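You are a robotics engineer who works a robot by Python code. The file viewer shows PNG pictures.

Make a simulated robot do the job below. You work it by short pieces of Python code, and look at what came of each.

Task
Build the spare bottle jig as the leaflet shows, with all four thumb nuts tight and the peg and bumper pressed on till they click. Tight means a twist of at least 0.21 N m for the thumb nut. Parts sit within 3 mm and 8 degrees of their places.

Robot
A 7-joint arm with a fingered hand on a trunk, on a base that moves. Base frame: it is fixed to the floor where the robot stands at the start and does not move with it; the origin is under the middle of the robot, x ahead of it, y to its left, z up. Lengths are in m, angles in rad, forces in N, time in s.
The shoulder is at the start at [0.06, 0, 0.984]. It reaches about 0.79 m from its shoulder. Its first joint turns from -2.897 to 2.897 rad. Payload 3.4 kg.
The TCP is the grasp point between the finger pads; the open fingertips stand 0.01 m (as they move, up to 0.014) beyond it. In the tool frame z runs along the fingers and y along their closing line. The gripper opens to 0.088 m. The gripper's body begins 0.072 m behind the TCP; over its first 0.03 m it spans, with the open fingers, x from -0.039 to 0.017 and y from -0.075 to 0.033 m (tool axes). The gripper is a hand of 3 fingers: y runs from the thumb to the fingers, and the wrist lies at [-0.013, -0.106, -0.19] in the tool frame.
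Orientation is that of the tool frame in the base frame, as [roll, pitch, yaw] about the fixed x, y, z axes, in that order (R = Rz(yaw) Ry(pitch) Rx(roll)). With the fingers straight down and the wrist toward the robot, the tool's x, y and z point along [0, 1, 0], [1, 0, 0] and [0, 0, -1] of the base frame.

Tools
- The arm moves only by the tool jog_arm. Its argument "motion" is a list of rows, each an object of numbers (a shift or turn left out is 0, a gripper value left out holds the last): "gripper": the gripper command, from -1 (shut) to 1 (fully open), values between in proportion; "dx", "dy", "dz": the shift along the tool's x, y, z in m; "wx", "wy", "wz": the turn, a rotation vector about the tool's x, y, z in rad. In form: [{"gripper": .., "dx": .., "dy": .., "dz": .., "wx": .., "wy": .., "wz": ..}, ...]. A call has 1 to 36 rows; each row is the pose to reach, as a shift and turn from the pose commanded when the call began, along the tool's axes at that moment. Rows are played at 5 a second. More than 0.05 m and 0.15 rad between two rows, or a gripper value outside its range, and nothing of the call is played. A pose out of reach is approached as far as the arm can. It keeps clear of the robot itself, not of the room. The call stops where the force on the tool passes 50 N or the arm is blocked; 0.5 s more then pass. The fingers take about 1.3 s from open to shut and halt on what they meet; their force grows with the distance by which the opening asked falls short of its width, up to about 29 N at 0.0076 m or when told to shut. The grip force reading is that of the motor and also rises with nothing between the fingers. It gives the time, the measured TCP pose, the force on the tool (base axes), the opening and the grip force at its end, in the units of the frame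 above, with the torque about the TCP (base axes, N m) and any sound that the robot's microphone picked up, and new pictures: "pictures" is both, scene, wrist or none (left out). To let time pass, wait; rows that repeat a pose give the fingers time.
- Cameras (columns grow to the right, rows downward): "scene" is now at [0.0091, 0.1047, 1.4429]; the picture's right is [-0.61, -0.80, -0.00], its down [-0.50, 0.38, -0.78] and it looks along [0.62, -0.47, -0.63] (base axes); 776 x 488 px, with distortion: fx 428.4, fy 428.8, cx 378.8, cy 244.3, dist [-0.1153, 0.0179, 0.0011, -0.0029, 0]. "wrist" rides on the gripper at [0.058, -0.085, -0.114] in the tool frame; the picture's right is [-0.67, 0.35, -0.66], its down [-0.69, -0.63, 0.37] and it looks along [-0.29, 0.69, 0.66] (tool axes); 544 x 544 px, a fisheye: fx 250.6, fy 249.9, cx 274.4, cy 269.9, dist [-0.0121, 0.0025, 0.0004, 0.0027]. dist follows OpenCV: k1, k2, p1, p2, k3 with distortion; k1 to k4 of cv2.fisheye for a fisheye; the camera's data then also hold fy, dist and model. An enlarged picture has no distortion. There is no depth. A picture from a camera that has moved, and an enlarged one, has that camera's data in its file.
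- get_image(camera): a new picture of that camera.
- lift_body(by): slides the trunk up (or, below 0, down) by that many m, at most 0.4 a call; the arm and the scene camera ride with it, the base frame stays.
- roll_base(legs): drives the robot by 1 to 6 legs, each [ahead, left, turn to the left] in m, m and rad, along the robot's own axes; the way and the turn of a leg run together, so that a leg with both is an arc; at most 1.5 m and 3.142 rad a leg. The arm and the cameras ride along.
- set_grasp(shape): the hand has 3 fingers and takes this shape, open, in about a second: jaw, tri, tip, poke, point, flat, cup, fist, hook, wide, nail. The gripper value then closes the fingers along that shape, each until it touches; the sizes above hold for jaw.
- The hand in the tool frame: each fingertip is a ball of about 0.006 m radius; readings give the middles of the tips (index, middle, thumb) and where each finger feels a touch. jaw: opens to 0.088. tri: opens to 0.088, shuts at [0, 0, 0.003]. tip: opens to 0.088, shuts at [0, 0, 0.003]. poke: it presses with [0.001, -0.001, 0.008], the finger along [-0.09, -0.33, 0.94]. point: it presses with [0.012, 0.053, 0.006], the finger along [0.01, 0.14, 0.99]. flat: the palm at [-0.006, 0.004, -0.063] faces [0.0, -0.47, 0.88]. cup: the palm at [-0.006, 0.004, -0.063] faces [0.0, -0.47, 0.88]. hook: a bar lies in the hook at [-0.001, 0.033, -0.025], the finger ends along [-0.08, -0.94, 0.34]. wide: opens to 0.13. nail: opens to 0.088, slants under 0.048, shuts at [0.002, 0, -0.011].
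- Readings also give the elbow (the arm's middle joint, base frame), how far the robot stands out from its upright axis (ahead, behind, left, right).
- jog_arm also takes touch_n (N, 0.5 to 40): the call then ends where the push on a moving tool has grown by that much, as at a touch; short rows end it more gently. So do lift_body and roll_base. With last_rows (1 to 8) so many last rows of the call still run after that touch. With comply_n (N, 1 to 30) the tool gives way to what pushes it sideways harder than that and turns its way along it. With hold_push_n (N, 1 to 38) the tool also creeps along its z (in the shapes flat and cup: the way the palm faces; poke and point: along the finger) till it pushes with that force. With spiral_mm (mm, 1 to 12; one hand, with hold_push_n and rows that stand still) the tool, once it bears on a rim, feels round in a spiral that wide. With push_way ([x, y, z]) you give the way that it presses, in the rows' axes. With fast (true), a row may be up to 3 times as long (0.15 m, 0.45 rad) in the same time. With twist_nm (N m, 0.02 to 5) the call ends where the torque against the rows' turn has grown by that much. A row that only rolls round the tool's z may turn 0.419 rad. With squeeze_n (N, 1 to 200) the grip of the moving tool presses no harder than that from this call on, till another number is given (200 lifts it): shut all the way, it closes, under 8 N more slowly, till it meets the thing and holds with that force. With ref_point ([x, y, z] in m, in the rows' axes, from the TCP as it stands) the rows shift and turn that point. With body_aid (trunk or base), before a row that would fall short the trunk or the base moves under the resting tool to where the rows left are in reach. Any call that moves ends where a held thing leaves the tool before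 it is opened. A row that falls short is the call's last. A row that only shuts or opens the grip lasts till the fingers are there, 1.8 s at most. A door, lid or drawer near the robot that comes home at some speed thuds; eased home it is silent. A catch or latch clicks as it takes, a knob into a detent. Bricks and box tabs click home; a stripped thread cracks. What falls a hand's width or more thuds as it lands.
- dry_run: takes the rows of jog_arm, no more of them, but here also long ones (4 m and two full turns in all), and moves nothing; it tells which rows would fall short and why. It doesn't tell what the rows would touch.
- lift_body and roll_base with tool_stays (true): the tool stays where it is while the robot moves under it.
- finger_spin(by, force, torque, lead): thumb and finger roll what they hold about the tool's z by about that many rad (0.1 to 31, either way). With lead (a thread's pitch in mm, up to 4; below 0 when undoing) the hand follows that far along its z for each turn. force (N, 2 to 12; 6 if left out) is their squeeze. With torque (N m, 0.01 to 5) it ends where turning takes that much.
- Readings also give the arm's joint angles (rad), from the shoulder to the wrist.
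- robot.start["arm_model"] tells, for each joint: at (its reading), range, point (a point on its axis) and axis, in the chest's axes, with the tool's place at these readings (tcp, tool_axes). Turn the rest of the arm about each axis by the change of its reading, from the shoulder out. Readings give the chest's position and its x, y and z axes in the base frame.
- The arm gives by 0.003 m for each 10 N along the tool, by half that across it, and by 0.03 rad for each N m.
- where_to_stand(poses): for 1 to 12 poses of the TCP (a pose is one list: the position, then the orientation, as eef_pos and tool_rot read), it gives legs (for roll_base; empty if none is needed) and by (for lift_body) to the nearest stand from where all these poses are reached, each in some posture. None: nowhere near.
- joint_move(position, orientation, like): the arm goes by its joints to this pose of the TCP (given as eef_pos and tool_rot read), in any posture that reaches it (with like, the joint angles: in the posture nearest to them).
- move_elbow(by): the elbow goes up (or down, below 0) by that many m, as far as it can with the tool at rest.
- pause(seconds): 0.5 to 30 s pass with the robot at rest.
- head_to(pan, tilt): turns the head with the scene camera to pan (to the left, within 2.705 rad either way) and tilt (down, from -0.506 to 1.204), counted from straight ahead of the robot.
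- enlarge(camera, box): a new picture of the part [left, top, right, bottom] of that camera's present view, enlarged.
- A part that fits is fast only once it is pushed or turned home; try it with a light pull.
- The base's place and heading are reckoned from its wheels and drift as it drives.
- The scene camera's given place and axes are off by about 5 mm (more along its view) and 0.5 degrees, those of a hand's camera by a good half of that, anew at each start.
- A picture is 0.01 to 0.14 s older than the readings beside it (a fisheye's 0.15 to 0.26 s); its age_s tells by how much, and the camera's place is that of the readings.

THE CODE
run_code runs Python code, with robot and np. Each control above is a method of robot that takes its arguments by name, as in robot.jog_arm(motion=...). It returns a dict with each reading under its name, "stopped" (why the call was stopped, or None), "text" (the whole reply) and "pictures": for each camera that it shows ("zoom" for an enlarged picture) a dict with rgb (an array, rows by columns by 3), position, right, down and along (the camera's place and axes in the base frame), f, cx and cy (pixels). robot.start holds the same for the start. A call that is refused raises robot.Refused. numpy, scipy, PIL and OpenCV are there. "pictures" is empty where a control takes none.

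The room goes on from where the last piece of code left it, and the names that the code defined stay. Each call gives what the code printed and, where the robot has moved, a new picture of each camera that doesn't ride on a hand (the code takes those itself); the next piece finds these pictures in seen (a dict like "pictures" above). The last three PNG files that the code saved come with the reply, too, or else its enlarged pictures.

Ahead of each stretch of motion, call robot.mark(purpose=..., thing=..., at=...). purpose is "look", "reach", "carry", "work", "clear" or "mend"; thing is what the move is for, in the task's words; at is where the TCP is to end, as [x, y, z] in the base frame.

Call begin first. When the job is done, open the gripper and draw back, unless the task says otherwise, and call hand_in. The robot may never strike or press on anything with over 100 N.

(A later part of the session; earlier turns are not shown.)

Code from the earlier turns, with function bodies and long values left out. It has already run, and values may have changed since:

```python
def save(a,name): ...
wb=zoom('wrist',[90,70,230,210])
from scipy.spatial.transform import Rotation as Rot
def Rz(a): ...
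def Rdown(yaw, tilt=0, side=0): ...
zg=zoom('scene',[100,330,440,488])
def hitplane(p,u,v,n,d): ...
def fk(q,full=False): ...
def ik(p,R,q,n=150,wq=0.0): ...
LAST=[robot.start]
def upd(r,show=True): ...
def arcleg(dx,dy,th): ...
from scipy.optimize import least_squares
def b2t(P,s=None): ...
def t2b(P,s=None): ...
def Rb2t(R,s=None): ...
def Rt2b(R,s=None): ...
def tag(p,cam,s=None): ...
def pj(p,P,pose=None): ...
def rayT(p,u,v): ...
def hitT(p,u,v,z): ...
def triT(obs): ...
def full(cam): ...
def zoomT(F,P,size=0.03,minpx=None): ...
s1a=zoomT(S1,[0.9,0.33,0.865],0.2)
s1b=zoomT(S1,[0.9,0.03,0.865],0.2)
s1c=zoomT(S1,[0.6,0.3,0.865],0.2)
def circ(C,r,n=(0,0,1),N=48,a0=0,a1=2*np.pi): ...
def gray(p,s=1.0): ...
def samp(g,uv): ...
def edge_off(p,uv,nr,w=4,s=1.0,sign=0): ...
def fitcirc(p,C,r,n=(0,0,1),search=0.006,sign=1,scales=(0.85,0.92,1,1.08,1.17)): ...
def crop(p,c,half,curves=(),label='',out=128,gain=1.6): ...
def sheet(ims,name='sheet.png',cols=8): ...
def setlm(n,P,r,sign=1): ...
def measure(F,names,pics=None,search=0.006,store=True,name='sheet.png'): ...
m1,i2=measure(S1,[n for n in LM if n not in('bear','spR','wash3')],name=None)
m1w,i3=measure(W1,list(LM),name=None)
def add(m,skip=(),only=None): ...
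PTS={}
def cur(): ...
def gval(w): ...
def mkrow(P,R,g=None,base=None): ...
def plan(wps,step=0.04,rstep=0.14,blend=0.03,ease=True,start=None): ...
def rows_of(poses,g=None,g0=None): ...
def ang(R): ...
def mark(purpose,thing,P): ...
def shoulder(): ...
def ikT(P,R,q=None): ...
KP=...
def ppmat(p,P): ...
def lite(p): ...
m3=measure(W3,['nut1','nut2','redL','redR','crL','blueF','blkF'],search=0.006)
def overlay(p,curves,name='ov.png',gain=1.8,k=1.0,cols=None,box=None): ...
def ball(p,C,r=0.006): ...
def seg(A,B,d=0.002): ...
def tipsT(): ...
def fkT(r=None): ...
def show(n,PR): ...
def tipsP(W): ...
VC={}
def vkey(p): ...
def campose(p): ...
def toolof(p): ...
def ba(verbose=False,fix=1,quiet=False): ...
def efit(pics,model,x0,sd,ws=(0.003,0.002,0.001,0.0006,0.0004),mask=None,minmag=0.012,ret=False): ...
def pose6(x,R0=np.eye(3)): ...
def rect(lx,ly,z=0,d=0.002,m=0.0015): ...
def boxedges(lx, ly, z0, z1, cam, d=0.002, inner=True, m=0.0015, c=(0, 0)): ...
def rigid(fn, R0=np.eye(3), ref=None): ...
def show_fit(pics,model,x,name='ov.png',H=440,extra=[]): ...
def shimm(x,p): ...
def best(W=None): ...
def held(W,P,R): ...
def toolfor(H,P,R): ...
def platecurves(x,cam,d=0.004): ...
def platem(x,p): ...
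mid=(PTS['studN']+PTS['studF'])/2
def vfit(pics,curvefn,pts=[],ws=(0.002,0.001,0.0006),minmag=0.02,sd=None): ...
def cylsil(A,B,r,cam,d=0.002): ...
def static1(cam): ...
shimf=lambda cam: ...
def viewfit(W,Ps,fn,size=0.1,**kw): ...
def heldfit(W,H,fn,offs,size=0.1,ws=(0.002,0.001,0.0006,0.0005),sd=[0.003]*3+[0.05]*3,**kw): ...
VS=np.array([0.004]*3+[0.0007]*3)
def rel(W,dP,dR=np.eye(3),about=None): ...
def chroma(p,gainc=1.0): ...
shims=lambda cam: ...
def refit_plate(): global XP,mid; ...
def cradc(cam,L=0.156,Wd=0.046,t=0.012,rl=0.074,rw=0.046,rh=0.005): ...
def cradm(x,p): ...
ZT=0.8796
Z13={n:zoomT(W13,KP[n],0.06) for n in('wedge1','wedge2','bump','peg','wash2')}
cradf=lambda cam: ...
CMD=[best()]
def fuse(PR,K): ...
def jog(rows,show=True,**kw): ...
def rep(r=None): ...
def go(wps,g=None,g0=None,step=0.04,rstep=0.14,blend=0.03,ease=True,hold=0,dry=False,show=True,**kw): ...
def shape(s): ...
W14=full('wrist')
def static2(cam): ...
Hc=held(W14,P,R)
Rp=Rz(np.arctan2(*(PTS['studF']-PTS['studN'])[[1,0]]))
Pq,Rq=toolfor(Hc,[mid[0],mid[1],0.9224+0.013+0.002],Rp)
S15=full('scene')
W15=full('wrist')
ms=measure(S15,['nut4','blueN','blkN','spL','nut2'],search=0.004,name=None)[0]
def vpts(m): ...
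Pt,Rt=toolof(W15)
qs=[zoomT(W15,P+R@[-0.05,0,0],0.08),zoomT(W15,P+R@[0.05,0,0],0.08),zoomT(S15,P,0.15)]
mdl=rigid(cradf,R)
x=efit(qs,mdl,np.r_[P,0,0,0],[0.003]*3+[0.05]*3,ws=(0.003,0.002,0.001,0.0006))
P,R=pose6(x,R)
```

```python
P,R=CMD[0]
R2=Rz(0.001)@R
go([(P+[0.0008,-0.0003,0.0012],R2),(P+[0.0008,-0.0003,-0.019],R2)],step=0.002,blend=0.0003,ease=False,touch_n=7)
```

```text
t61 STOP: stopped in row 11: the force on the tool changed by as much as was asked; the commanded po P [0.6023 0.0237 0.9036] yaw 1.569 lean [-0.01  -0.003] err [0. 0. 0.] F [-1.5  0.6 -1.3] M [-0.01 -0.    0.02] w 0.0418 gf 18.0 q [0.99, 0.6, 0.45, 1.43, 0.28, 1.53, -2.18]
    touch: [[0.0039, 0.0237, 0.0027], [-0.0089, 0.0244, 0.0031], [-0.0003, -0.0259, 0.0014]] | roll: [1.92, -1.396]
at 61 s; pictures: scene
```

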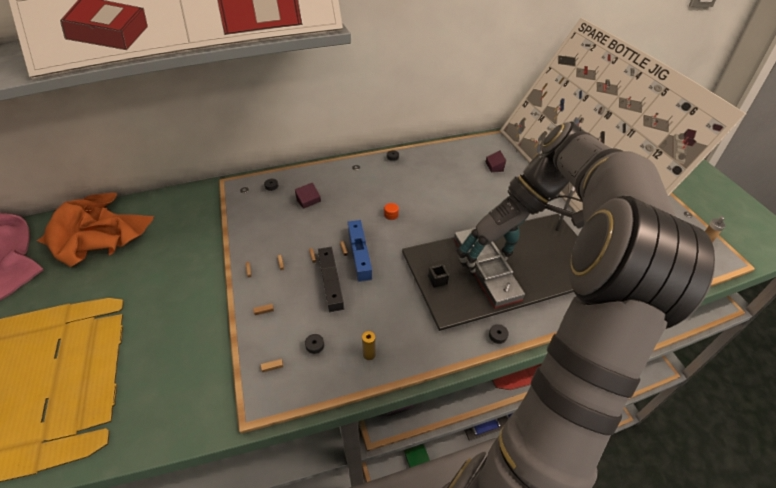

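```python
P,R=CMD[0]
mark('clear','grey cradle plate',P+[0,0,0.06])
jog([dict(gripper=gval(0.066)),dict(gripper=gval(0.066))],show=False)
go([(P+[0,0,0.03],R),([0.66,0.05,0.96],Rdown(1.1))],step=0.03)
S16=full('scene')
ms=measure(S16,['nut4','blueN','blkN','spL','nut2','nut1','nut3'],search=0.004,name=None)[0];add(ms);vpts(ms)
def washc(cam,ro=0.009,ri=0.0032,t=0.0016):
    az=np.arctan2(cam[1],cam[0])
    return [circ([0,0,0],ro,N=40),circ([0,0,0],ri,N=20),circ([0,0,-t],ro,N=14,a0=az-1.1,a1=az+1.2)]
def washm(x,p): return [c+x[:3] for c in washc(campose(p)[1]-x[:3],*x[3:6])]
ims=[]
for n,pics in (('wash1',[m1['wash1']['pic'],m1w['wash1']['pic'],m3['nut1']['pic']]),('wash2',[m1['wash2']['pic'],Z13['wash2']])):
    P0=hitT(s1a,198,165,ZT+0.0016) if n=='wash1' else hitT(s1b,44,183,ZT+0.0016)
    x=efit(pics,washm,np.r_[P0,0.009,0.0032,0.0016],[0.002,0.002,0.001,0.001,0.0005,0.0003],ws=(0.001,0.0006,0.0004));print(n,P0,x);KP[n]=x[:3]
    ims+=[crop(p,pj(p,x[:3]),0.016*ppmat(p,x[:3]),[pj(p,c) for c in washm(x,p)],n,out=200) for p in pics]
sheet(ims,cols=5)
q=zoomT(S16,[0.6,0.02,0.9],0.17);x=efit([q],rigid(cradf),np.r_[mid[:2],0.9044,0,0,0],[0.001,0.001,0.003,0.02,0.02,0.02]);print(x);show_fit([q],rigid(cradf),x)
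print(shoulder(),PTS['nut1'],PTS['nut2'])
```

```text
t64 P [0.6604 0.0513 0.9592] yaw 1.107 lean [-0.004  0.004] err [ 0.8  1.2 -0.8] F [ 0.3 -0.9  0. ] M [-0.    0.01 -0.01] w 0.0662 gf 0.0 q [0.92, 0.48, 0.44, 1.4, 0.46, 1.36, -1.73]
    roll: [1.396, -0.873]
  view [-0.5 -0.1 -0.1  0.   0.1  0.1] res 0.06
  efit n 203 inl 160 sd [0.24 0.07 0.17 0.06 0.09 0.13]
wash1 [0.9433 0.3897 0.8812] [0.9453 0.3897 0.8798 0.009  0.0032 0.0015]
  efit n 146 inl 146 sd [0.2  0.08 0.14 0.08 0.1  0.13]
wash2 [0.9481 0.152  0.8812] [0.9497 0.1515 0.8804 0.009  0.0032 0.0014]
  efit n 383 inl 362 sd [0.43 0.34 0.58 2.72 1.83 1.21]
[ 0.6011  0.0217  0.9071 -0.0003  0.0033 -0.0037]
[0.2507 0.2025 0.9838] [0.9358 0.3343 0.8924] [0.9594 0.0654 0.8925]
at 64 s; pictures: scene, sheet.png, ov.png
```

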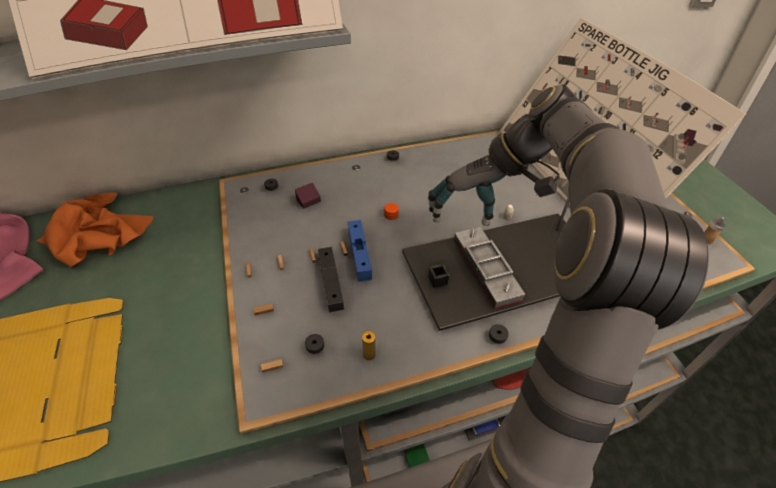

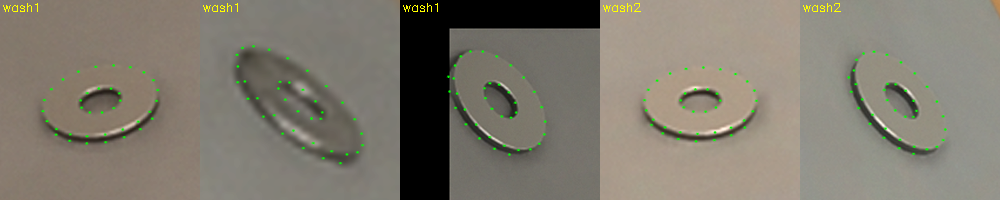

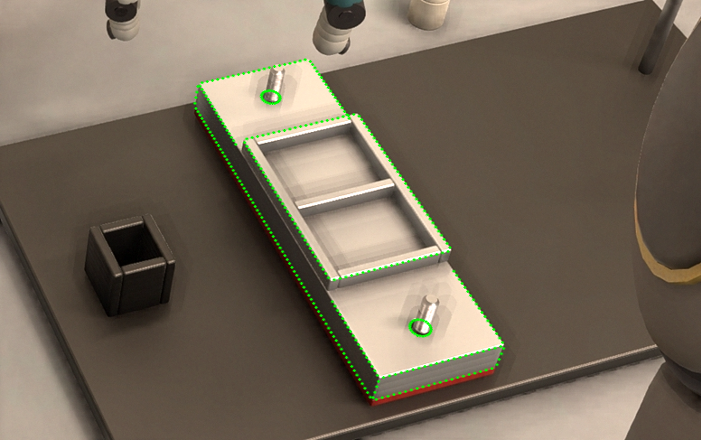

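```python
mark('reach','washer',KP['wash2']+[-0.05,0,0.012])
r=shape('point');print(r['fingertips'],r['grip_width'])
tip=np.array(r['fingertips'][0])
def tippose(C,yaw,lean): 
    R=Rdown(yaw,lean);return np.array(C)-R@tip,R
for n,C in (('w2',KP['wash2']),('w1',KP['wash1']),('n1',PTS['nut1']),('n2',PTS['nut2'])):
    d=C-shoulder();yw=np.arctan2(d[1],d[0])-0.1
    for lean in (0.05,0.12,0.2):
        P,R=tippose(C+[0,0,0.0055],yw,lean);q,e=ikT(P,R,[0.,0.8,0.2,0.8,0,0.9,0]);print(n,round(yw,2),lean,q.round(2),round(e,4),'thumb z',(P+R@r['fingertips'][2])[2].round(3),'mid z',(P+R@r['fingertips'][1])[2].round(3))
```

```text
[[0.0115, 0.0548, -0.0009], [-0.008, -0.0069, -0.0436], [0.0172, 0.0282, -0.022]] 0.0001
w2 -0.17 0.05 [ 0.09  0.88 -0.    0.99 -0.1   0.58  0.15] 0.0 thumb z 0.906 mid z 0.925
w2 -0.17 0.12 [ 0.07  0.83 -0.03  1.11 -0.1   0.44  0.17] 0.0 thumb z 0.904 mid z 0.921
w2 -0.17 0.2 [ 0.04  0.79 -0.07  1.22 -0.11  0.28  0.2 ] 0.0 thumb z 0.901 mid z 0.915
w1 0.16 0.05 [-0.22  0.99  0.06  0.79 -0.16  0.67  0.17] 0.0 thumb z 0.905 mid z 0.925
w1 0.16 0.12 [-0.23  0.93  0.03  0.94 -0.17  0.51  0.2 ] 0.0 thumb z 0.903 mid z 0.92
w1 0.16 0.2 [-0.26  0.88 -0.02  1.08 -0.18  0.35  0.23] 0.0001 thumb z 0.901 mid z 0.915
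n1 0.09 0.05 [-0.15  0.85  0.04  1.   -0.15  0.6   0.17] 0.0001 thumb z 0.918 mid z 0.937
n1 0.09 0.12 [-0.16  0.8   0.02  1.12 -0.16  0.46  0.2 ] 0.0 thumb z 0.916 mid z 0.933
n1 0.09 0.2 [-0.2   0.76 -0.03  1.24 -0.17  0.3   0.24] 0.0001 thumb z 0.913 mid z 0.928
n2 -0.29 0.05 [ 0.2   1.   -0.02  0.73 -0.07  0.72  0.12] 0.0 thumb z 0.918 mid z 0.938
n2 -0.29 0.12 [ 0.19  0.93 -0.04  0.9  -0.07  0.55  0.14] 0.0002 thumb z 0.916 mid z 0.933
n2 -0.29 0.2 [ 0.17  0.87 -0.07  1.04 -0.08  0.38  0.17] 0.0 thumb z 0.913 mid z 0.928
at 66 s; pictures: scene
```

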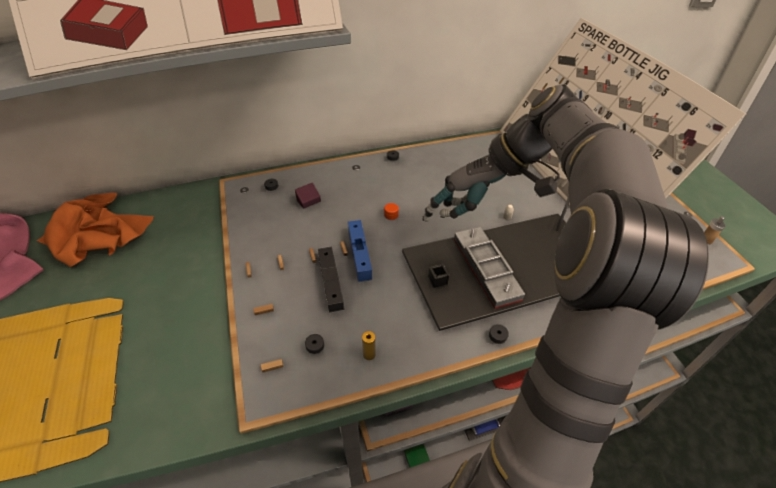

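```python
mark('reach','thumb nut',tippose(PTS['nut2']+[0,0,0.0055],-0.25,0.1)[0])
P,R=tippose(PTS['nut2']+[0,0,0.006+0.012],-0.25,0.1)
go([(P+[-0.08,-0.005,0.035],Rdown(0.05,0.05)),(P,R)],hold=1)
W=full('wrist');m=measure(W,['nut2','nut1'],search=0.006,name=None)[0]
Pt,Rt=toolof(W);tp=Pt+Rt@LAST[0]['fingertips'][0];print(tp,PTS['nut2'],hitT(m['nut2']['pic'],*m['nut2']['uv'],PTS['nut2'][2]))
q=zoomT(W,PTS['nut2']+[0,0,0.008],0.05);S=full('scene');q2=zoomT(S,PTS['nut2'],0.05)
save(np.concatenate([overlay(p,[ball(p,tp),circ(PTS['nut2'],0.0033)],None,k=400/p['rgb'].shape[0])[:400] for p in(q,q2)],1),'ov.png')
```

```text
t68 P [0.9023 0.0687 0.9042] yaw -0.246 lean [ 0.097 -0.023] err [-1.2  0.6  0.2] F [ 0.5 -0.3  0.2] M [ 0.01  0.01 -0.03] w 0.0805 gf 0.0 q [0.15, 0.94, -0.16, 0.83, 0.16, 0.64, -0.04]
    roll: [0.698, -0.524]
[0.9552 0.0669 0.9088] [0.9594 0.0654 0.8925] [0.9599 0.0658 0.8925]
at 68 s; pictures: scene, ov.png
```

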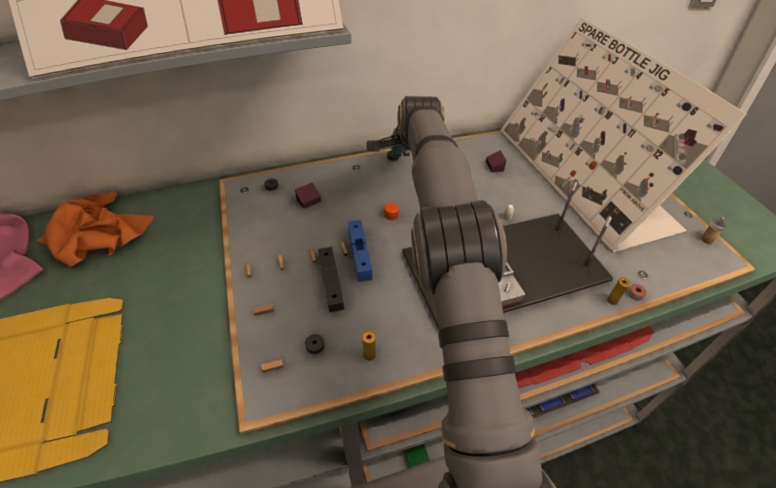

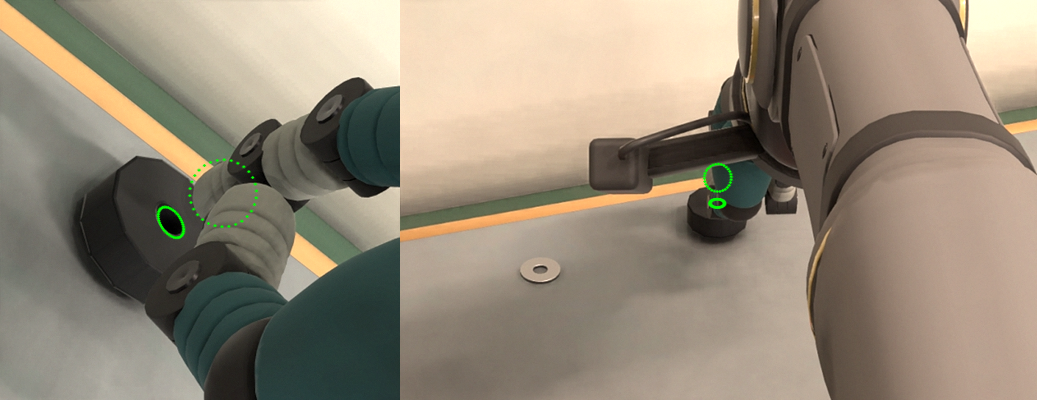

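```python
tip=np.array(LAST[0]['fingertips'][0]);print(tip)
fuse(toolof(W),0.5)
R=CMD[0][1];C=np.array([0.9604,0.0656,0.8925])
go([(C+[0,0,0.010]-R@tip,R)],step=0.01,show=False)
r=go([(C+[0,0,0.0]-R@tip,R)],step=0.002,ease=False,touch_n=2)
```

```text
[0.0113 0.0528 0.0004]
t71 STOP: stopped in row 6: the force on the tool changed by as much as was asked; the commanded pos P [0.9082 0.0676 0.8906] yaw -0.251 lean [ 0.101 -0.024] err [0. 0. 0.] F [-0.4  0.   1.5] M [-0.02 -0.08 -0.02] w 0.0 gf 0.0 q [0.15, 0.99, -0.17, 0.8, 0.16, 0.62, -0.02]
    touch: [[0.0115, 0.0545, 0.004], -, -] | roll: [0.524, -0.524]
at 71 s; pictures: scene
```

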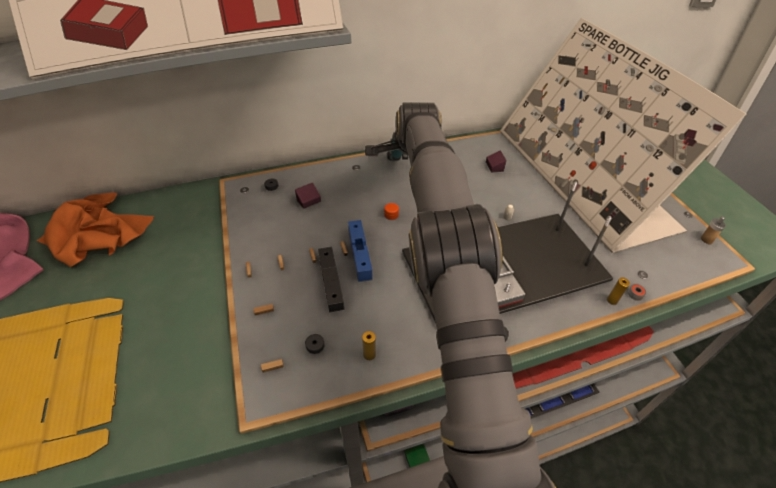

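```python
def drag(dP,push=2.5,step=0.01):
    P,R=CMD[0];return go([(P+np.array(dP),R)],step=step,hold_push_n=push,push_way=[float(v) for v in R.T@[0,0,-1]])
mark('carry','thumb nut',CMD[0][0]+[-0.085,0.012,0])
r=drag([-0.085,0.012,0])
W=full('wrist');Pt,Rt=toolof(W);tp=Pt+Rt@LAST[0]['fingertips'][0]
q=zoomT(W,tp,0.08);print(tp)
```

```text
t73 P [0.8227 0.0783 0.8849] yaw -0.251 lean [ 0.097 -0.024] err [0. 0. 0.] F [-0.1  0.7  0.3] M [-0.01  0.01 -0.02] w 0.0 gf 0.1 q [0.13, 0.59, -0.14, 1.48, 0.16, 0.33, -0.09]
    roll: [1.396, -1.222]
[0.8769 0.077  0.8897]
at 73 s; pictures: scene, 339_zoom.png
```

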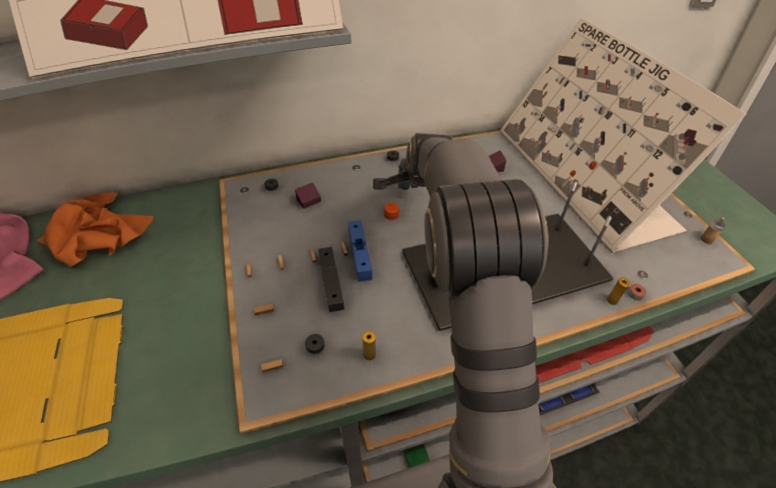

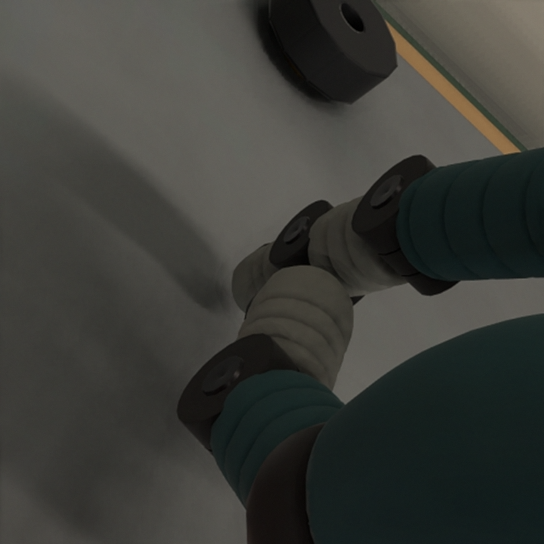

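```python
m=measure(W,['nut2','nut1'],search=0.008,name=None)[0];S=full('scene');ms=measure(S,['nut4','blueN','blkN','spL','nut1','nut3'],search=0.004,name=None)[0];vpts(ms)
m2_=measure(S,['nut2'],search=0.008,name=None)[0]
print(triT([(m['nut2']['pic'],*m['nut2']['uv']),(m2_['nut2']['pic'],*m2_['nut2']['uv'])]))
# board edge, table edge, wall
print('board far edge',hitT(s1b,400,48,ZT),'inner',hitT(s1b,400,56,ZT),'wall foot',hitT(s1b,400,36,ZT-0.006))
q=zoomT(S,[0.45,0.28,0.55],0.45);q2=zoomT(W,PTS['nut2']+[0,0,-0.005],0.04)
print(triT([(zg,212,343),(wb,134,409)]),triT([(zg,226,317),(wb,154,413)]))
print('table edge',hitT(zg,0,245,ZT-0.006),hitT(zg,400,115,ZT-0.006),'chest',b2t(LAST[0]['chest position']),np.arctan2(*Rb2t(np.array(LAST[0]['chest axes']).T)[[1,0],0]))
save(np.concatenate([overlay(q,[],None,gain=2),overlay(q2,[],None,gain=2.5)[:487]],1),'ov.png')
```

```text
view [-0.8 -1.2  2.8  0.6  0.3  1. ] res 1.4
(array([0.9591, 0.0656, 0.8913]), [0.22, 0.22])
board far edge [ 1.0003 -0.0232  0.8796] inner [ 0.9944 -0.0209  0.8796] wall foot [ 1.0181 -0.0306  0.8736]
(array([0.4437, 0.2894, 0.6506]), [0.97, 0.97]) (array([0.4543, 0.2742, 0.6623]), [0.65, 0.65])
table edge [0.435  0.3564 0.8736] [0.4312 0.0957 0.8736] chest [0.1902 0.2025 0.9835] 0.0053980233734091596
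at 73 s; pictures: ov.png
```

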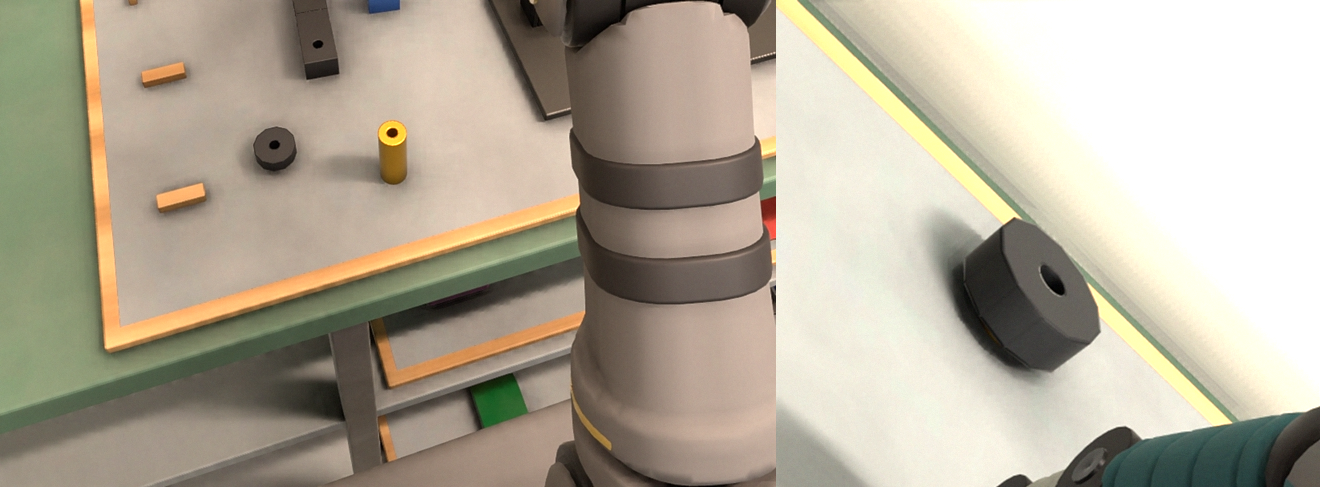

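```python
tip=np.array(LAST[0]['fingertips'][0]);print(LAST[0]['fingertips'])
N2=np.array([0.9592,0.0656,ZT]);u=np.array([-0.99,0.14,0])
Pb,Rb=tippose(N2-0.025*u+[0,0,0.0095],-0.25,0.15)
mark('mend','thumb nut',Pb+0.095*u)
P,R=CMD[0]
go([(P+[0.02,-0.003,0.028],R),(Pb+[0,0,0.024],Rb),(Pb+[0,0,0.012],Rb)],step=0.025,blend=0.01)
go([(Pb,Rb)],step=0.005,touch_n=4)
W=full('wrist');Pt,Rt=toolof(W);tp=Pt+Rt@LAST[0]['fingertips'][0];print(tp,Pb+Rb@tip)
q=zoomT(W,tp,0.05);overlay(q,[ball(q,tp),circ(PTS['nut2'],0.0033)],k=0.8,gain=2.2);
```

```text
[[0.0112, 0.0527, 0.0003], [-0.0089, -0.0064, -0.0479], [0.0149, 0.0245, -0.0228]]
t75 P [0.9304 0.0654 0.8928] yaw -0.251 lean [ 0.137 -0.039] err [-0.   1.3 -0.3] F [-0.4 -0.3  0.1] M [ 0.04 -0.03  0.01] w 0.0 gf 0.2 q [0.16, 1.11, -0.17, 0.58, 0.15, 0.66, 0.01]
    roll: [0.349, -0.349]
t77 P [0.9301 0.063  0.8813] yaw -0.253 lean [ 0.146 -0.041] err [ 0.2 -1.   0.2] F [ 0.5 -0.7  0. ] M [ 0.02 -0.01 -0.02] w 0.0 gf 0.0 q [0.16, 1.12, -0.17, 0.62, 0.15, 0.62, 0.0]
    roll: [0.349, -0.349]
[0.984  0.0616 0.8899] [0.984  0.0621 0.8891]
at 77 s; pictures: scene, ov.png
```

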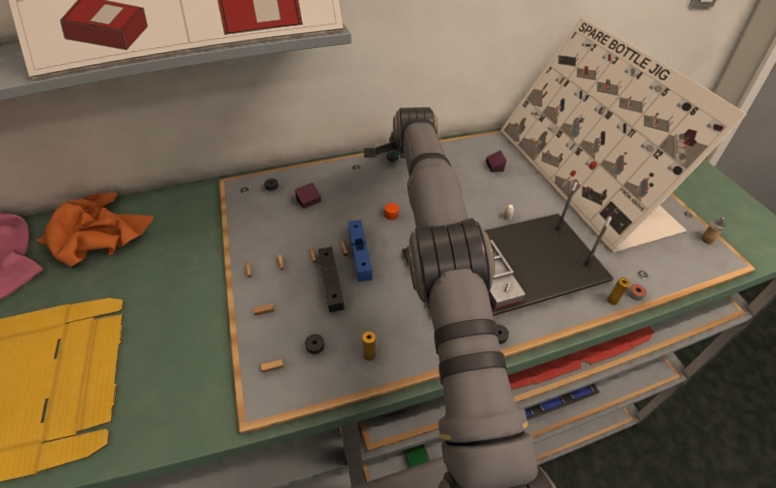

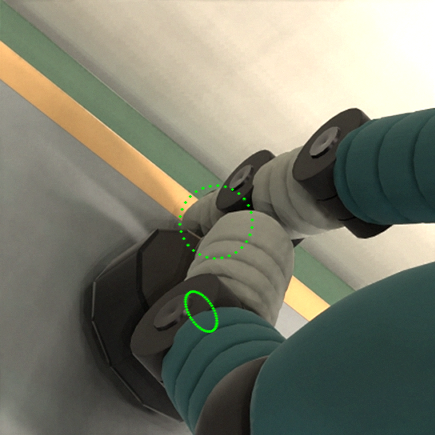

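```python
def rake(C0,u,L,yaw,l0,l1,step=0.012,**kw):
    n=int(np.ceil(L/step))+1;v=np.ones(n);v[0]=0.4;v[1]=0.7;v[-1]=0.5;s=np.cumsum(v)/v.sum()
    poses=[tippose(C0+np.array(u)*L*t,yaw,l0+(l1-l0)*min(1,t*1.3)) for t in s]
    return jog([mkrow(P,R,base=CMD[0]) for P,R in poses],**kw)
r=rake(N2-0.025*u+[0,0,0.009],u,0.09,-0.25,0.15,0.05)
W=full('wrist');Pt,Rt=toolof(W);tp=Pt+Rt@LAST[0]['fingertips'][0];print(tp)
q=zoomT(W,tp,0.09);overlay(q,[ball(q,tp)],k=0.8,gain=2.2);
```

```text
t79 P [0.8414 0.0781 0.8871] yaw -0.245 lean [ 0.049 -0.01 ] err [0.3 0.7 0.8] F [0.7 0.7 0.8] M [0.01 0.01 0.  ] w 0.0805 gf 0.1 q [0.14, 0.68, -0.14, 1.31, 0.15, 0.47, -0.07]
    roll: [1.222, -1.047]
[0.8926 0.0759 0.8902]
at 79 s; pictures: scene, ov.png
```

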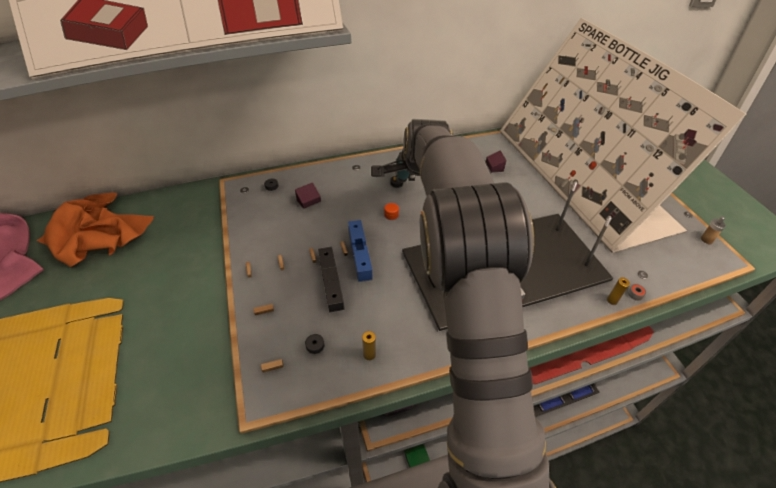

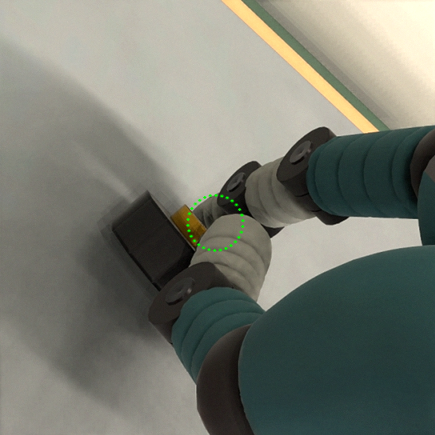

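```python
S=full('scene');q=zoomT(W,tp+[-0.018,0,0],0.05);q2=zoomT(S,tp+[-0.018,0,0],0.04)
print(LAST[0]['fingertips'],LAST[0]['text'])
save(np.concatenate([overlay(q,[],None,gain=2.8,k=1.2),overlay(q2,[],None,gain=2.2,box=[250,110,530,390],k=652/280)[:653]],1) if False else np.concatenate([overlay(q,[],None,gain=2.8,k=560/544),overlay(q2,[],None,gain=2.2,box=[250,104,530,384],k=2)],1),'ov.png')
```

```text
[[0.0111, 0.0521, -0.0008], [-0.0089, -0.0064, -0.0479], [0.0149, 0.0245, -0.0228]] time_s: 78.7
eef_pos: [0.8365, -0.12, 0.8871]
tool_rot: [3.092, -0.002, 1.091]
wrist_force: [0.8, 0.5, 0.8]
wrist_torque: [0.01, 0.01, 0.0]
grip_width: 0.0805
gripper_force: 0.1
shape: point
fingertips: [[0.0111, 0.0521, -0.0008], [-0.0089, -0.0064, -0.0479], [0.0149, 0.0245, -0.0228]]
joint angles: [0.14, 0.682, -0.14, 1.306, 0.148, 0.466, -0.073]
elbow: [0.4678, 0.0629, 1.1653]
joints allow a turn about the tool's z of: [1.222, -1.047]
trunk travel left (down, up): [-0.457, 0.133]
robot x, y, heading: [0.2328, 0.1483, -0.232]
stands out: [0.711, 0.28, 0.278, 0.275]
chest position: [0.2321, 0.1527, 0.9835]
chest axes: [[0.9738, -0.2276, 0.0], [0.2276, 0.9738, -0.0004], [0.0001, 0.0004, 1.0]]
head pan, tilt: [-0.302, 0.798]
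at 79 s; pictures: ov.png
```

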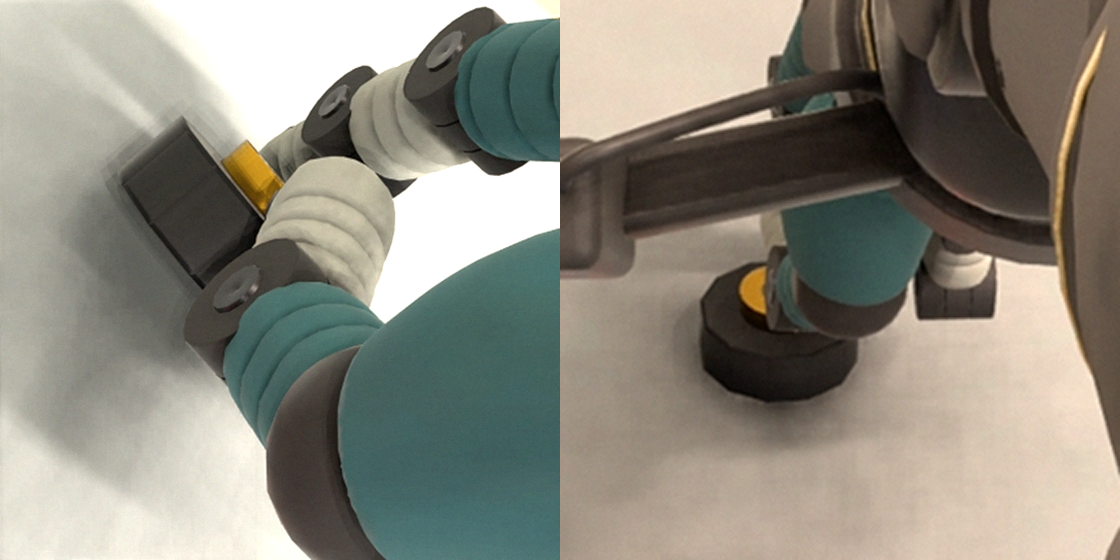

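```python
P,R=CMD[0]
tip=np.array([0.0112,0.0525,-0.0002])
Pw,Rw=tippose(KP['wash2']*[1,1,0]+[0.0005,0,ZT+0.0016+0.006+0.008],-0.12,0.28)
mark('reach','washer',Pw-[0,0,0.009])
go([(P+[0.005,0,0.004],R),(P+[0.008,0.002,0.03],R),(Pw+[-0.005,-0.01,0.02],Rw),(Pw,Rw)],step=0.025,blend=0.008,hold=1)
W=full('wrist');Pt,Rt=toolof(W);tp=Pt+Rt@LAST[0]['fingertips'][0];print(tp,LAST[0]['fingertips'])
def fitwash(pics,P0,z=None,sdz=0.0001,ws=(0.003,0.002,0.001,0.0006,0.0004)):
    return efit(pics,washm,np.r_[P0[:2],ZT+0.0016 if z is None else z,0.009,0.0032,0.0016],[0.004,0.004,sdz,1e-5,1e-5,1e-5],ws=ws)
q=zoomT(W,KP['wash2'],0.05);x=fitwash([q],KP['wash2']);print(x[:3])
overlay(q,[ball(q,tp)]+washm(x,q),k=0.8,gain=2.2);
```

```text
t81 P [0.8991 0.1455 0.8823] yaw -0.116 lean [ 0.274 -0.034] err [ 0.5 -0.5  2. ] F [-0.2  0.5  0.3] M [-0.01  0.01  0.02] w 0.0805 gf 0.1 q [0.06, 0.76, -0.07, 1.28, 0.15, 0.17, -0.1]
    roll: [1.222, -1.047]
[0.9489 0.1513 0.8964] [[0.0111, 0.0521, -0.0008], [-0.0089, -0.0064, -0.0479], [0.0149, 0.0245, -0.0228]]
  efit n 68 inl 65 sd [0.23 0.14 0.1  0.01 0.01 0.01]
[0.947  0.1531 0.8812]
at 81 s; pictures: scene, ov.png
```

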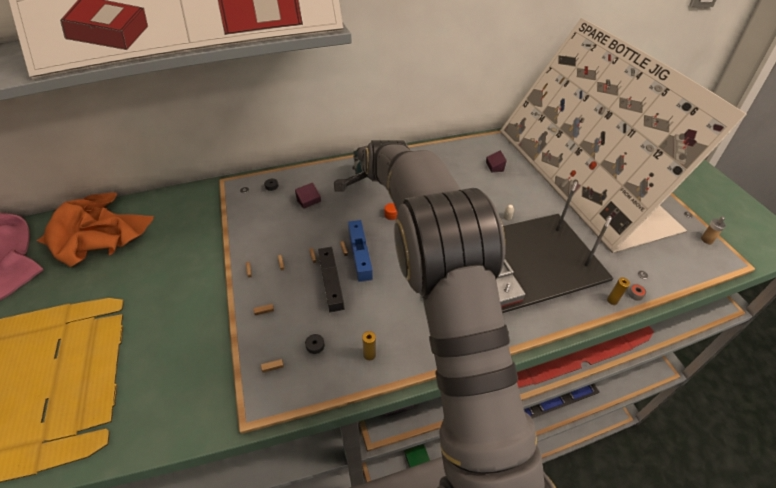

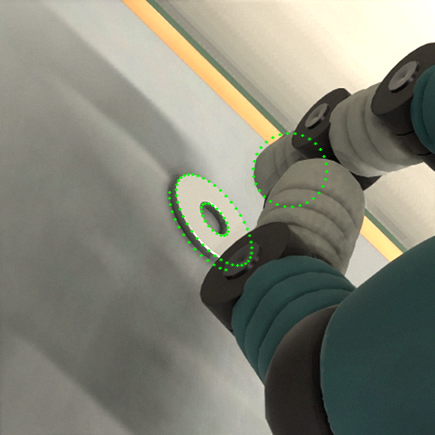

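```python
P,R=CMD[0]
go([(P+[-0.0012,0.0012,-0.003],R),(P+[-0.0012,0.0012,-0.013],R)],step=0.0025,ease=False,blend=0.001,touch_n=3)
mark('carry','washer',CMD[0][0]+[-0.075,0.006,0])
P,R=CMD[0];pw=[float(v) for v in R.T@[0,0,-1]]
r=jog([mkrow(P+np.array([-1,0.08,0])*s,R,base=CMD[0]) for s in (0,0,0.002,0.006,0.012,0.018,0.024)],hold_push_n=4,push_way=pw)
W=full('wrist');Pt,Rt=toolof(W);tp=Pt+Rt@LAST[0]['fingertips'][0];print(tp)
q=zoomT(W,tp,0.05);overlay(q,[ball(q,tp)],k=0.8,gain=2.2);
```

```text
t82 P [0.8972 0.1477 0.869 ] yaw -0.117 lean [ 0.279 -0.034] err [-0.2  0.6  1.4] F [-0.9 -0.3  2.4] M [ 0.04 -0.11 -0.02] w 0.0001 gf 0.0 q [0.06, 0.78, -0.07, 1.31, 0.15, 0.13, -0.1]
    touch: [[0.0119, 0.052, 0.0036], -, -] | roll: [1.222, -1.047]
t84 P [0.8745 0.1499 0.8684] yaw -0.117 lean [ 0.282 -0.034] err [0. 0. 0.] F [2.7 0.8 2.6] M [-0.   -0.08 -0.01] w 0.0001 gf 0.0 q [0.07, 0.69, -0.05, 1.46, 0.14, 0.05, -0.11]
    touch: [[0.0113, 0.0518, 0.0033], -, -] | roll: [1.396, -1.222]
[0.9243 0.1555 0.8835]
at 84 s; pictures: scene, ov.png
```

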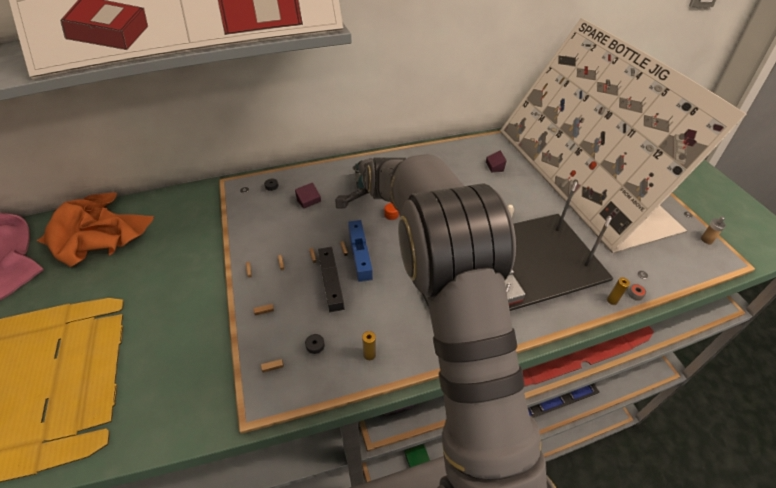

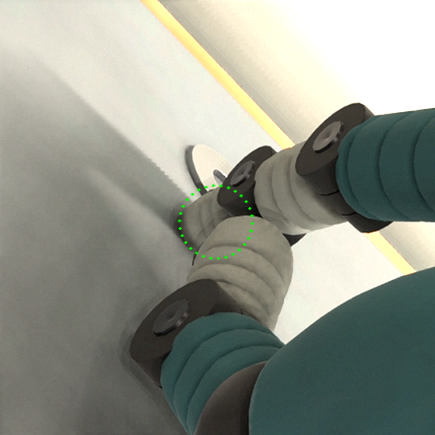

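```python
P,R=CMD[0]
mark('mend','washer',[0.89,0.16,0.88])
go([(P+[0,0,0.02],R),([0.885,0.158,0.90],Rdown(-0.08,0.0))],step=0.02,blend=0.01)
r=shape('wide');print(r['fingertips'],r['grip_width'])
W=full('wrist');q=zoomT(W,KP['wash2'],0.07);x=fitwash([q],KP['wash2'],ws=(0.005,0.003,0.002,0.001,0.0005));print(x[:3],tipsP(W))
overlay(q,[ball(q,t) for t in tipsP(W)]+washm(x,q),k=0.9,gain=2.2);
```

```text
t86 P [0.8831 0.1581 0.8976] yaw -0.077 lean [-0.01   0.002] err [-1.4 -0.3 -2.3] F [ 0.2 -0.5 -0.4] M [-0.01  0.02 -0.01] w 0.0805 gf 0.0 q [0.05, 0.87, -0.1, 0.93, 0.12, 0.71, -0.07]
    roll: [0.873, -0.524]
[[0.0048, 0.0689, -0.0121], [-0.0091, 0.0681, -0.0087], [0.0034, -0.0673, -0.0087]] 0.1072
  efit n 74 inl 74 sd [0.15 0.11 0.1  0.01 0.01 0.01]
[0.9493 0.1512 0.8812] [[0.953  0.157  0.9096]
 [0.9511 0.1432 0.9061]
 [0.8171 0.1664 0.9073]]
at 87 s; pictures: scene, ov.png
```

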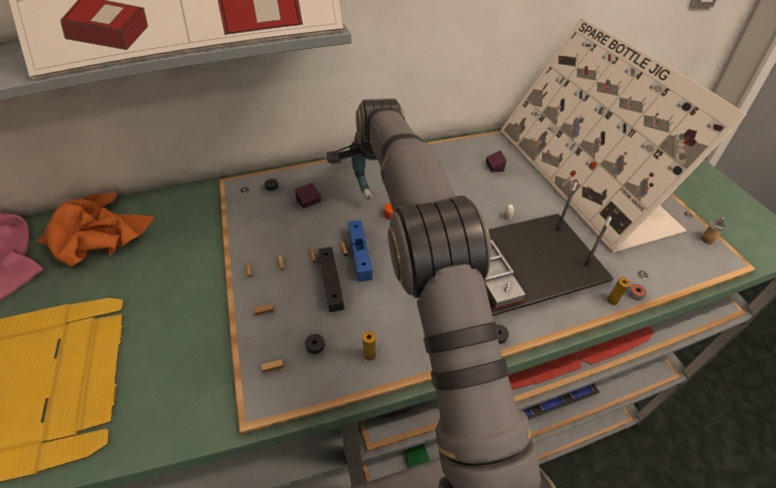

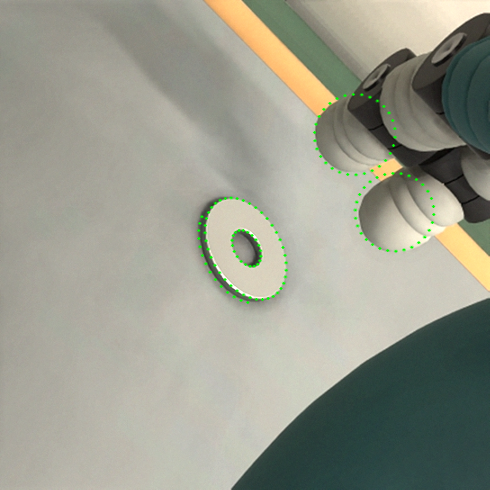

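```python
ft=np.array(LAST[0]['fingertips']);tip=(ft[0]+ft[1])/2
def vpose(C,yaw,lean=-0.055,side=-0.2):
    R=Rdown(yaw,lean,side);return np.array(C)-R@tip,R
yw=-0.08;u=-np.array([np.cos(yw),np.sin(yw),0]);W2p=np.array([0.9494,0.1513,ZT])
Pv,Rv=vpose(W2p-0.016*u+[0,0,0.006],yw);print((Pv+ft@Rv.T))
fuse(toolof(W),0.3)
go([(Pv+[0,0,0.008],Rv)],step=0.015,rstep=0.08)
r=go([(Pv-[0,0,0.006],Rv)],step=0.002,ease=False,touch_n=3)
W=full('wrist');q=zoomT(W,W2p,0.06);x=fitwash([q],W2p);print(x[:3],tipsP(W))
overlay(q,[ball(q,t) for t in tipsP(W)]+washm(x,q),k=0.9,gain=2.2);
```

```text
[[0.9663 0.1571 0.8859]
 [0.9644 0.1429 0.8853]
 [0.8304 0.166  0.8903]]
t88 P [0.8948 0.1562 0.8842] yaw -0.083 lean [-0.069 -0.193] err [-1.5  0.6 -2.3] F [ 0.1 -0.1 -0.7] M [-0.03  0.02  0.02] w 0.1291 gf 0.0 q [-0.06, 1.02, -0.23, 0.7, -0.01, 0.84, 0.02]
    roll: [0.524, -0.349]
t90 STOP: stopped in row 7: the force on the tool changed by as much as was asked; the commanded pos P [0.8957 0.1569 0.8764] yaw -0.087 lean [-0.066 -0.192] err [0. 0. 0.] F [ 0.4 -0.1  2.1] M [-0.02 -0.1  -0.04] w 0.1301 gf 0.0 q [-0.06, 1.04, -0.23, 0.71, -0.02, 0.82, 0.03]
    touch: [[0.0058, 0.0713, -0.0082], [-0.0063, 0.0751, -0.0065], -] | roll: [0.524, -0.349]
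  efit n 74 inl 72 sd [0.17 0.14 0.1  0.01 0.01 0.01]
[0.9477 0.1525 0.8812] [[0.9668 0.1594 0.8843]
 [0.9667 0.1439 0.8853]
 [0.8257 0.1668 0.8922]]
at 90 s; pictures: scene, ov.png
```

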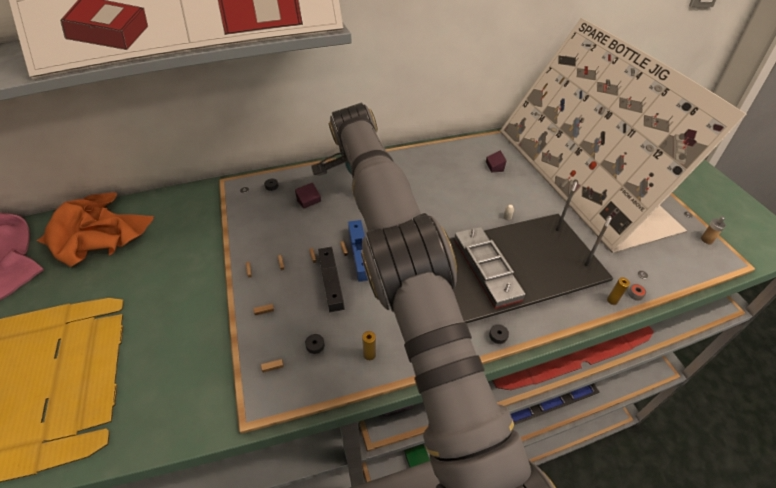

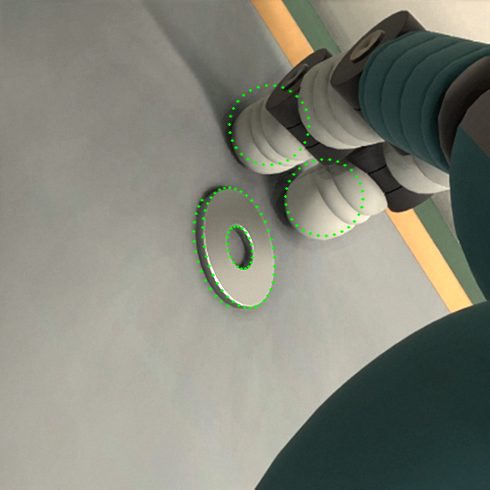

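```python
P,R=CMD[0];pw=[float(v) for v in R.T@[0,0,-1]]
mark('carry','washer',P+[-0.058,0,0])
r=jog([mkrow(P+np.array([-1,0.02,0])*s,R,base=CMD[0]) for s in (0.002,0.006,0.011,0.017,0.024,0.031,0.038,0.045,0.052,0.057,0.058)],hold_push_n=3,push_way=pw)
W=full('wrist');q=zoomT(W,tipsP(W)[:2].mean(0),0.09)
overlay(q,[ball(q,t) for t in tipsP(W)],k=0.9,gain=2.2);
```

```text
t93 P [0.8367 0.1583 0.876 ] yaw -0.081 lean [-0.058 -0.194] err [0. 0. 0.] F [-0.4  0.4  4.7] M [-0.04 -0.37  0.05] w 0.1294 gf 0.0 q [-0.14, 0.72, -0.27, 1.27, -0.05, 0.57, 0.05]
    touch: [[0.0054, 0.0691, -0.0082], [-0.0065, 0.074, -0.0057], -] | roll: [1.222, -1.047]
at 93 s; pictures: scene, ov.png
```

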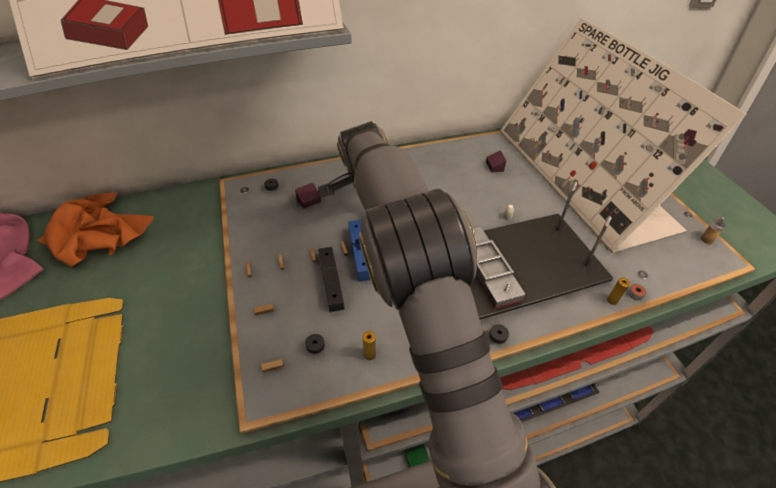

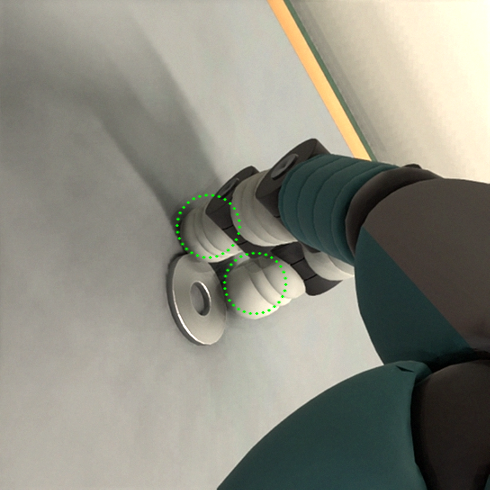

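```python
for n,(p,uv) in dict(A1=(s1c,(80,16)),A2=(s1c,(86,68)),B2=(s1c,(214,40)),C=(s1c,(338,12)),D=(s1a,(692,427)),C1=(s1a,(540,460))).items(): print(n,hitT(p,*uv,ZT+0.006))
P,R=CMD[0]
W1p=np.array([0.9448,0.3897,ZT]);ft=np.array(LAST[0]['fingertips']);print(ft);tip=(ft[0]+ft[1])/2
yw=0.36;u=-np.array([np.cos(yw),np.sin(yw),0]);Pv,Rv=vpose(W1p-0.0145*u+[0,0,0.006],yw,-0.045)
mark('reach','washer',Pv)
go([(P+[0.004,0,0.008],R)],step=0.01,show=False)
r=upd(robot.lift_body(by=0.07),False);rep(r);CMD[0]=(CMD[0][0]+[0,0,0.07],CMD[0][1]);print(CMD[0][0],best()[0],shoulder())
go([(Pv+[-0.02,-0.01,0.06],Rv),(Pv+[0,0,0.012],Rv)],dry=True)
```

```text
A1 [0.7349 0.3994 0.8856]
A2 [0.704  0.3996 0.8856]
B2 [0.7036 0.3452 0.8856]
C [0.7038 0.2908 0.8856]
D [0.7354 0.2346 0.8856]
C1 [0.7355 0.289  0.8856]
[[ 0.0056  0.0709 -0.012 ]
 [-0.0098  0.0712 -0.0112]
 [ 0.0007 -0.0714 -0.0131]]
t95 P [0.842  0.1577 0.9523] yaw -0.087 lean [-0.071 -0.19 ] err [0. 0. 0.] F [0.3 0.6 0.1] M [-0.03  0.    0.01] w 0.1292 gf 0.0 q [-0.14, 0.73, -0.26, 1.23, -0.05, 0.62, 0.04]
[0.8412 0.1579 0.9535] [0.842  0.1569 0.9518] [0.2512 0.2013 1.0521]
ik err 0.0002 [-0.31  1.17 -0.09  0.64 -0.07  0.72 -0.09] 8 rows
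at 95 s; pictures: scene
```

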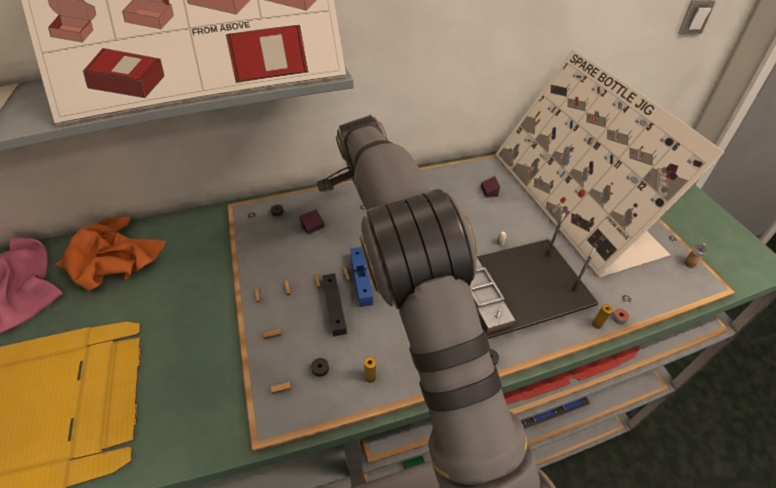

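```python
P,R=CMD[0]
go([([0.85,0.25,0.93],Rdown(0.1,-0.05,-0.2)),(Pv+[-0.008,-0.01,0.04],Rv),(Pv+[0,0,0.01],Rv)],step=0.035,blend=0.015,hold=1)
W=full('wrist');q=zoomT(W,W1p,0.06);x=fitwash([q],W1p);print(x[:3],tipsP(W))
overlay(q,[ball(q,t) for t in tipsP(W)]+washm(x,q),k=0.8,gain=2.2);
```

```text
t98 P [0.8889 0.3688 0.8858] yaw 0.361 lean [ 0.02  -0.199] err [-2.4 -0.9 -2.1] F [-0.3 -0.5  0.6] M [-0.02 -0.03  0.02] w 0.1292 gf 0.0 q [-0.3, 1.17, -0.08, 0.66, -0.08, 0.71, -0.09]
    roll: [0.524, -0.175]
  efit n 74 inl 69 sd [0.19 0.11 0.1  0.01 0.01 0.01]
[0.9436 0.3893 0.8812] [[0.9526 0.4007 0.8909]
 [0.9581 0.3877 0.8929]
 [0.8217 0.3467 0.9005]]
at 98 s; pictures: scene, ov.png
```

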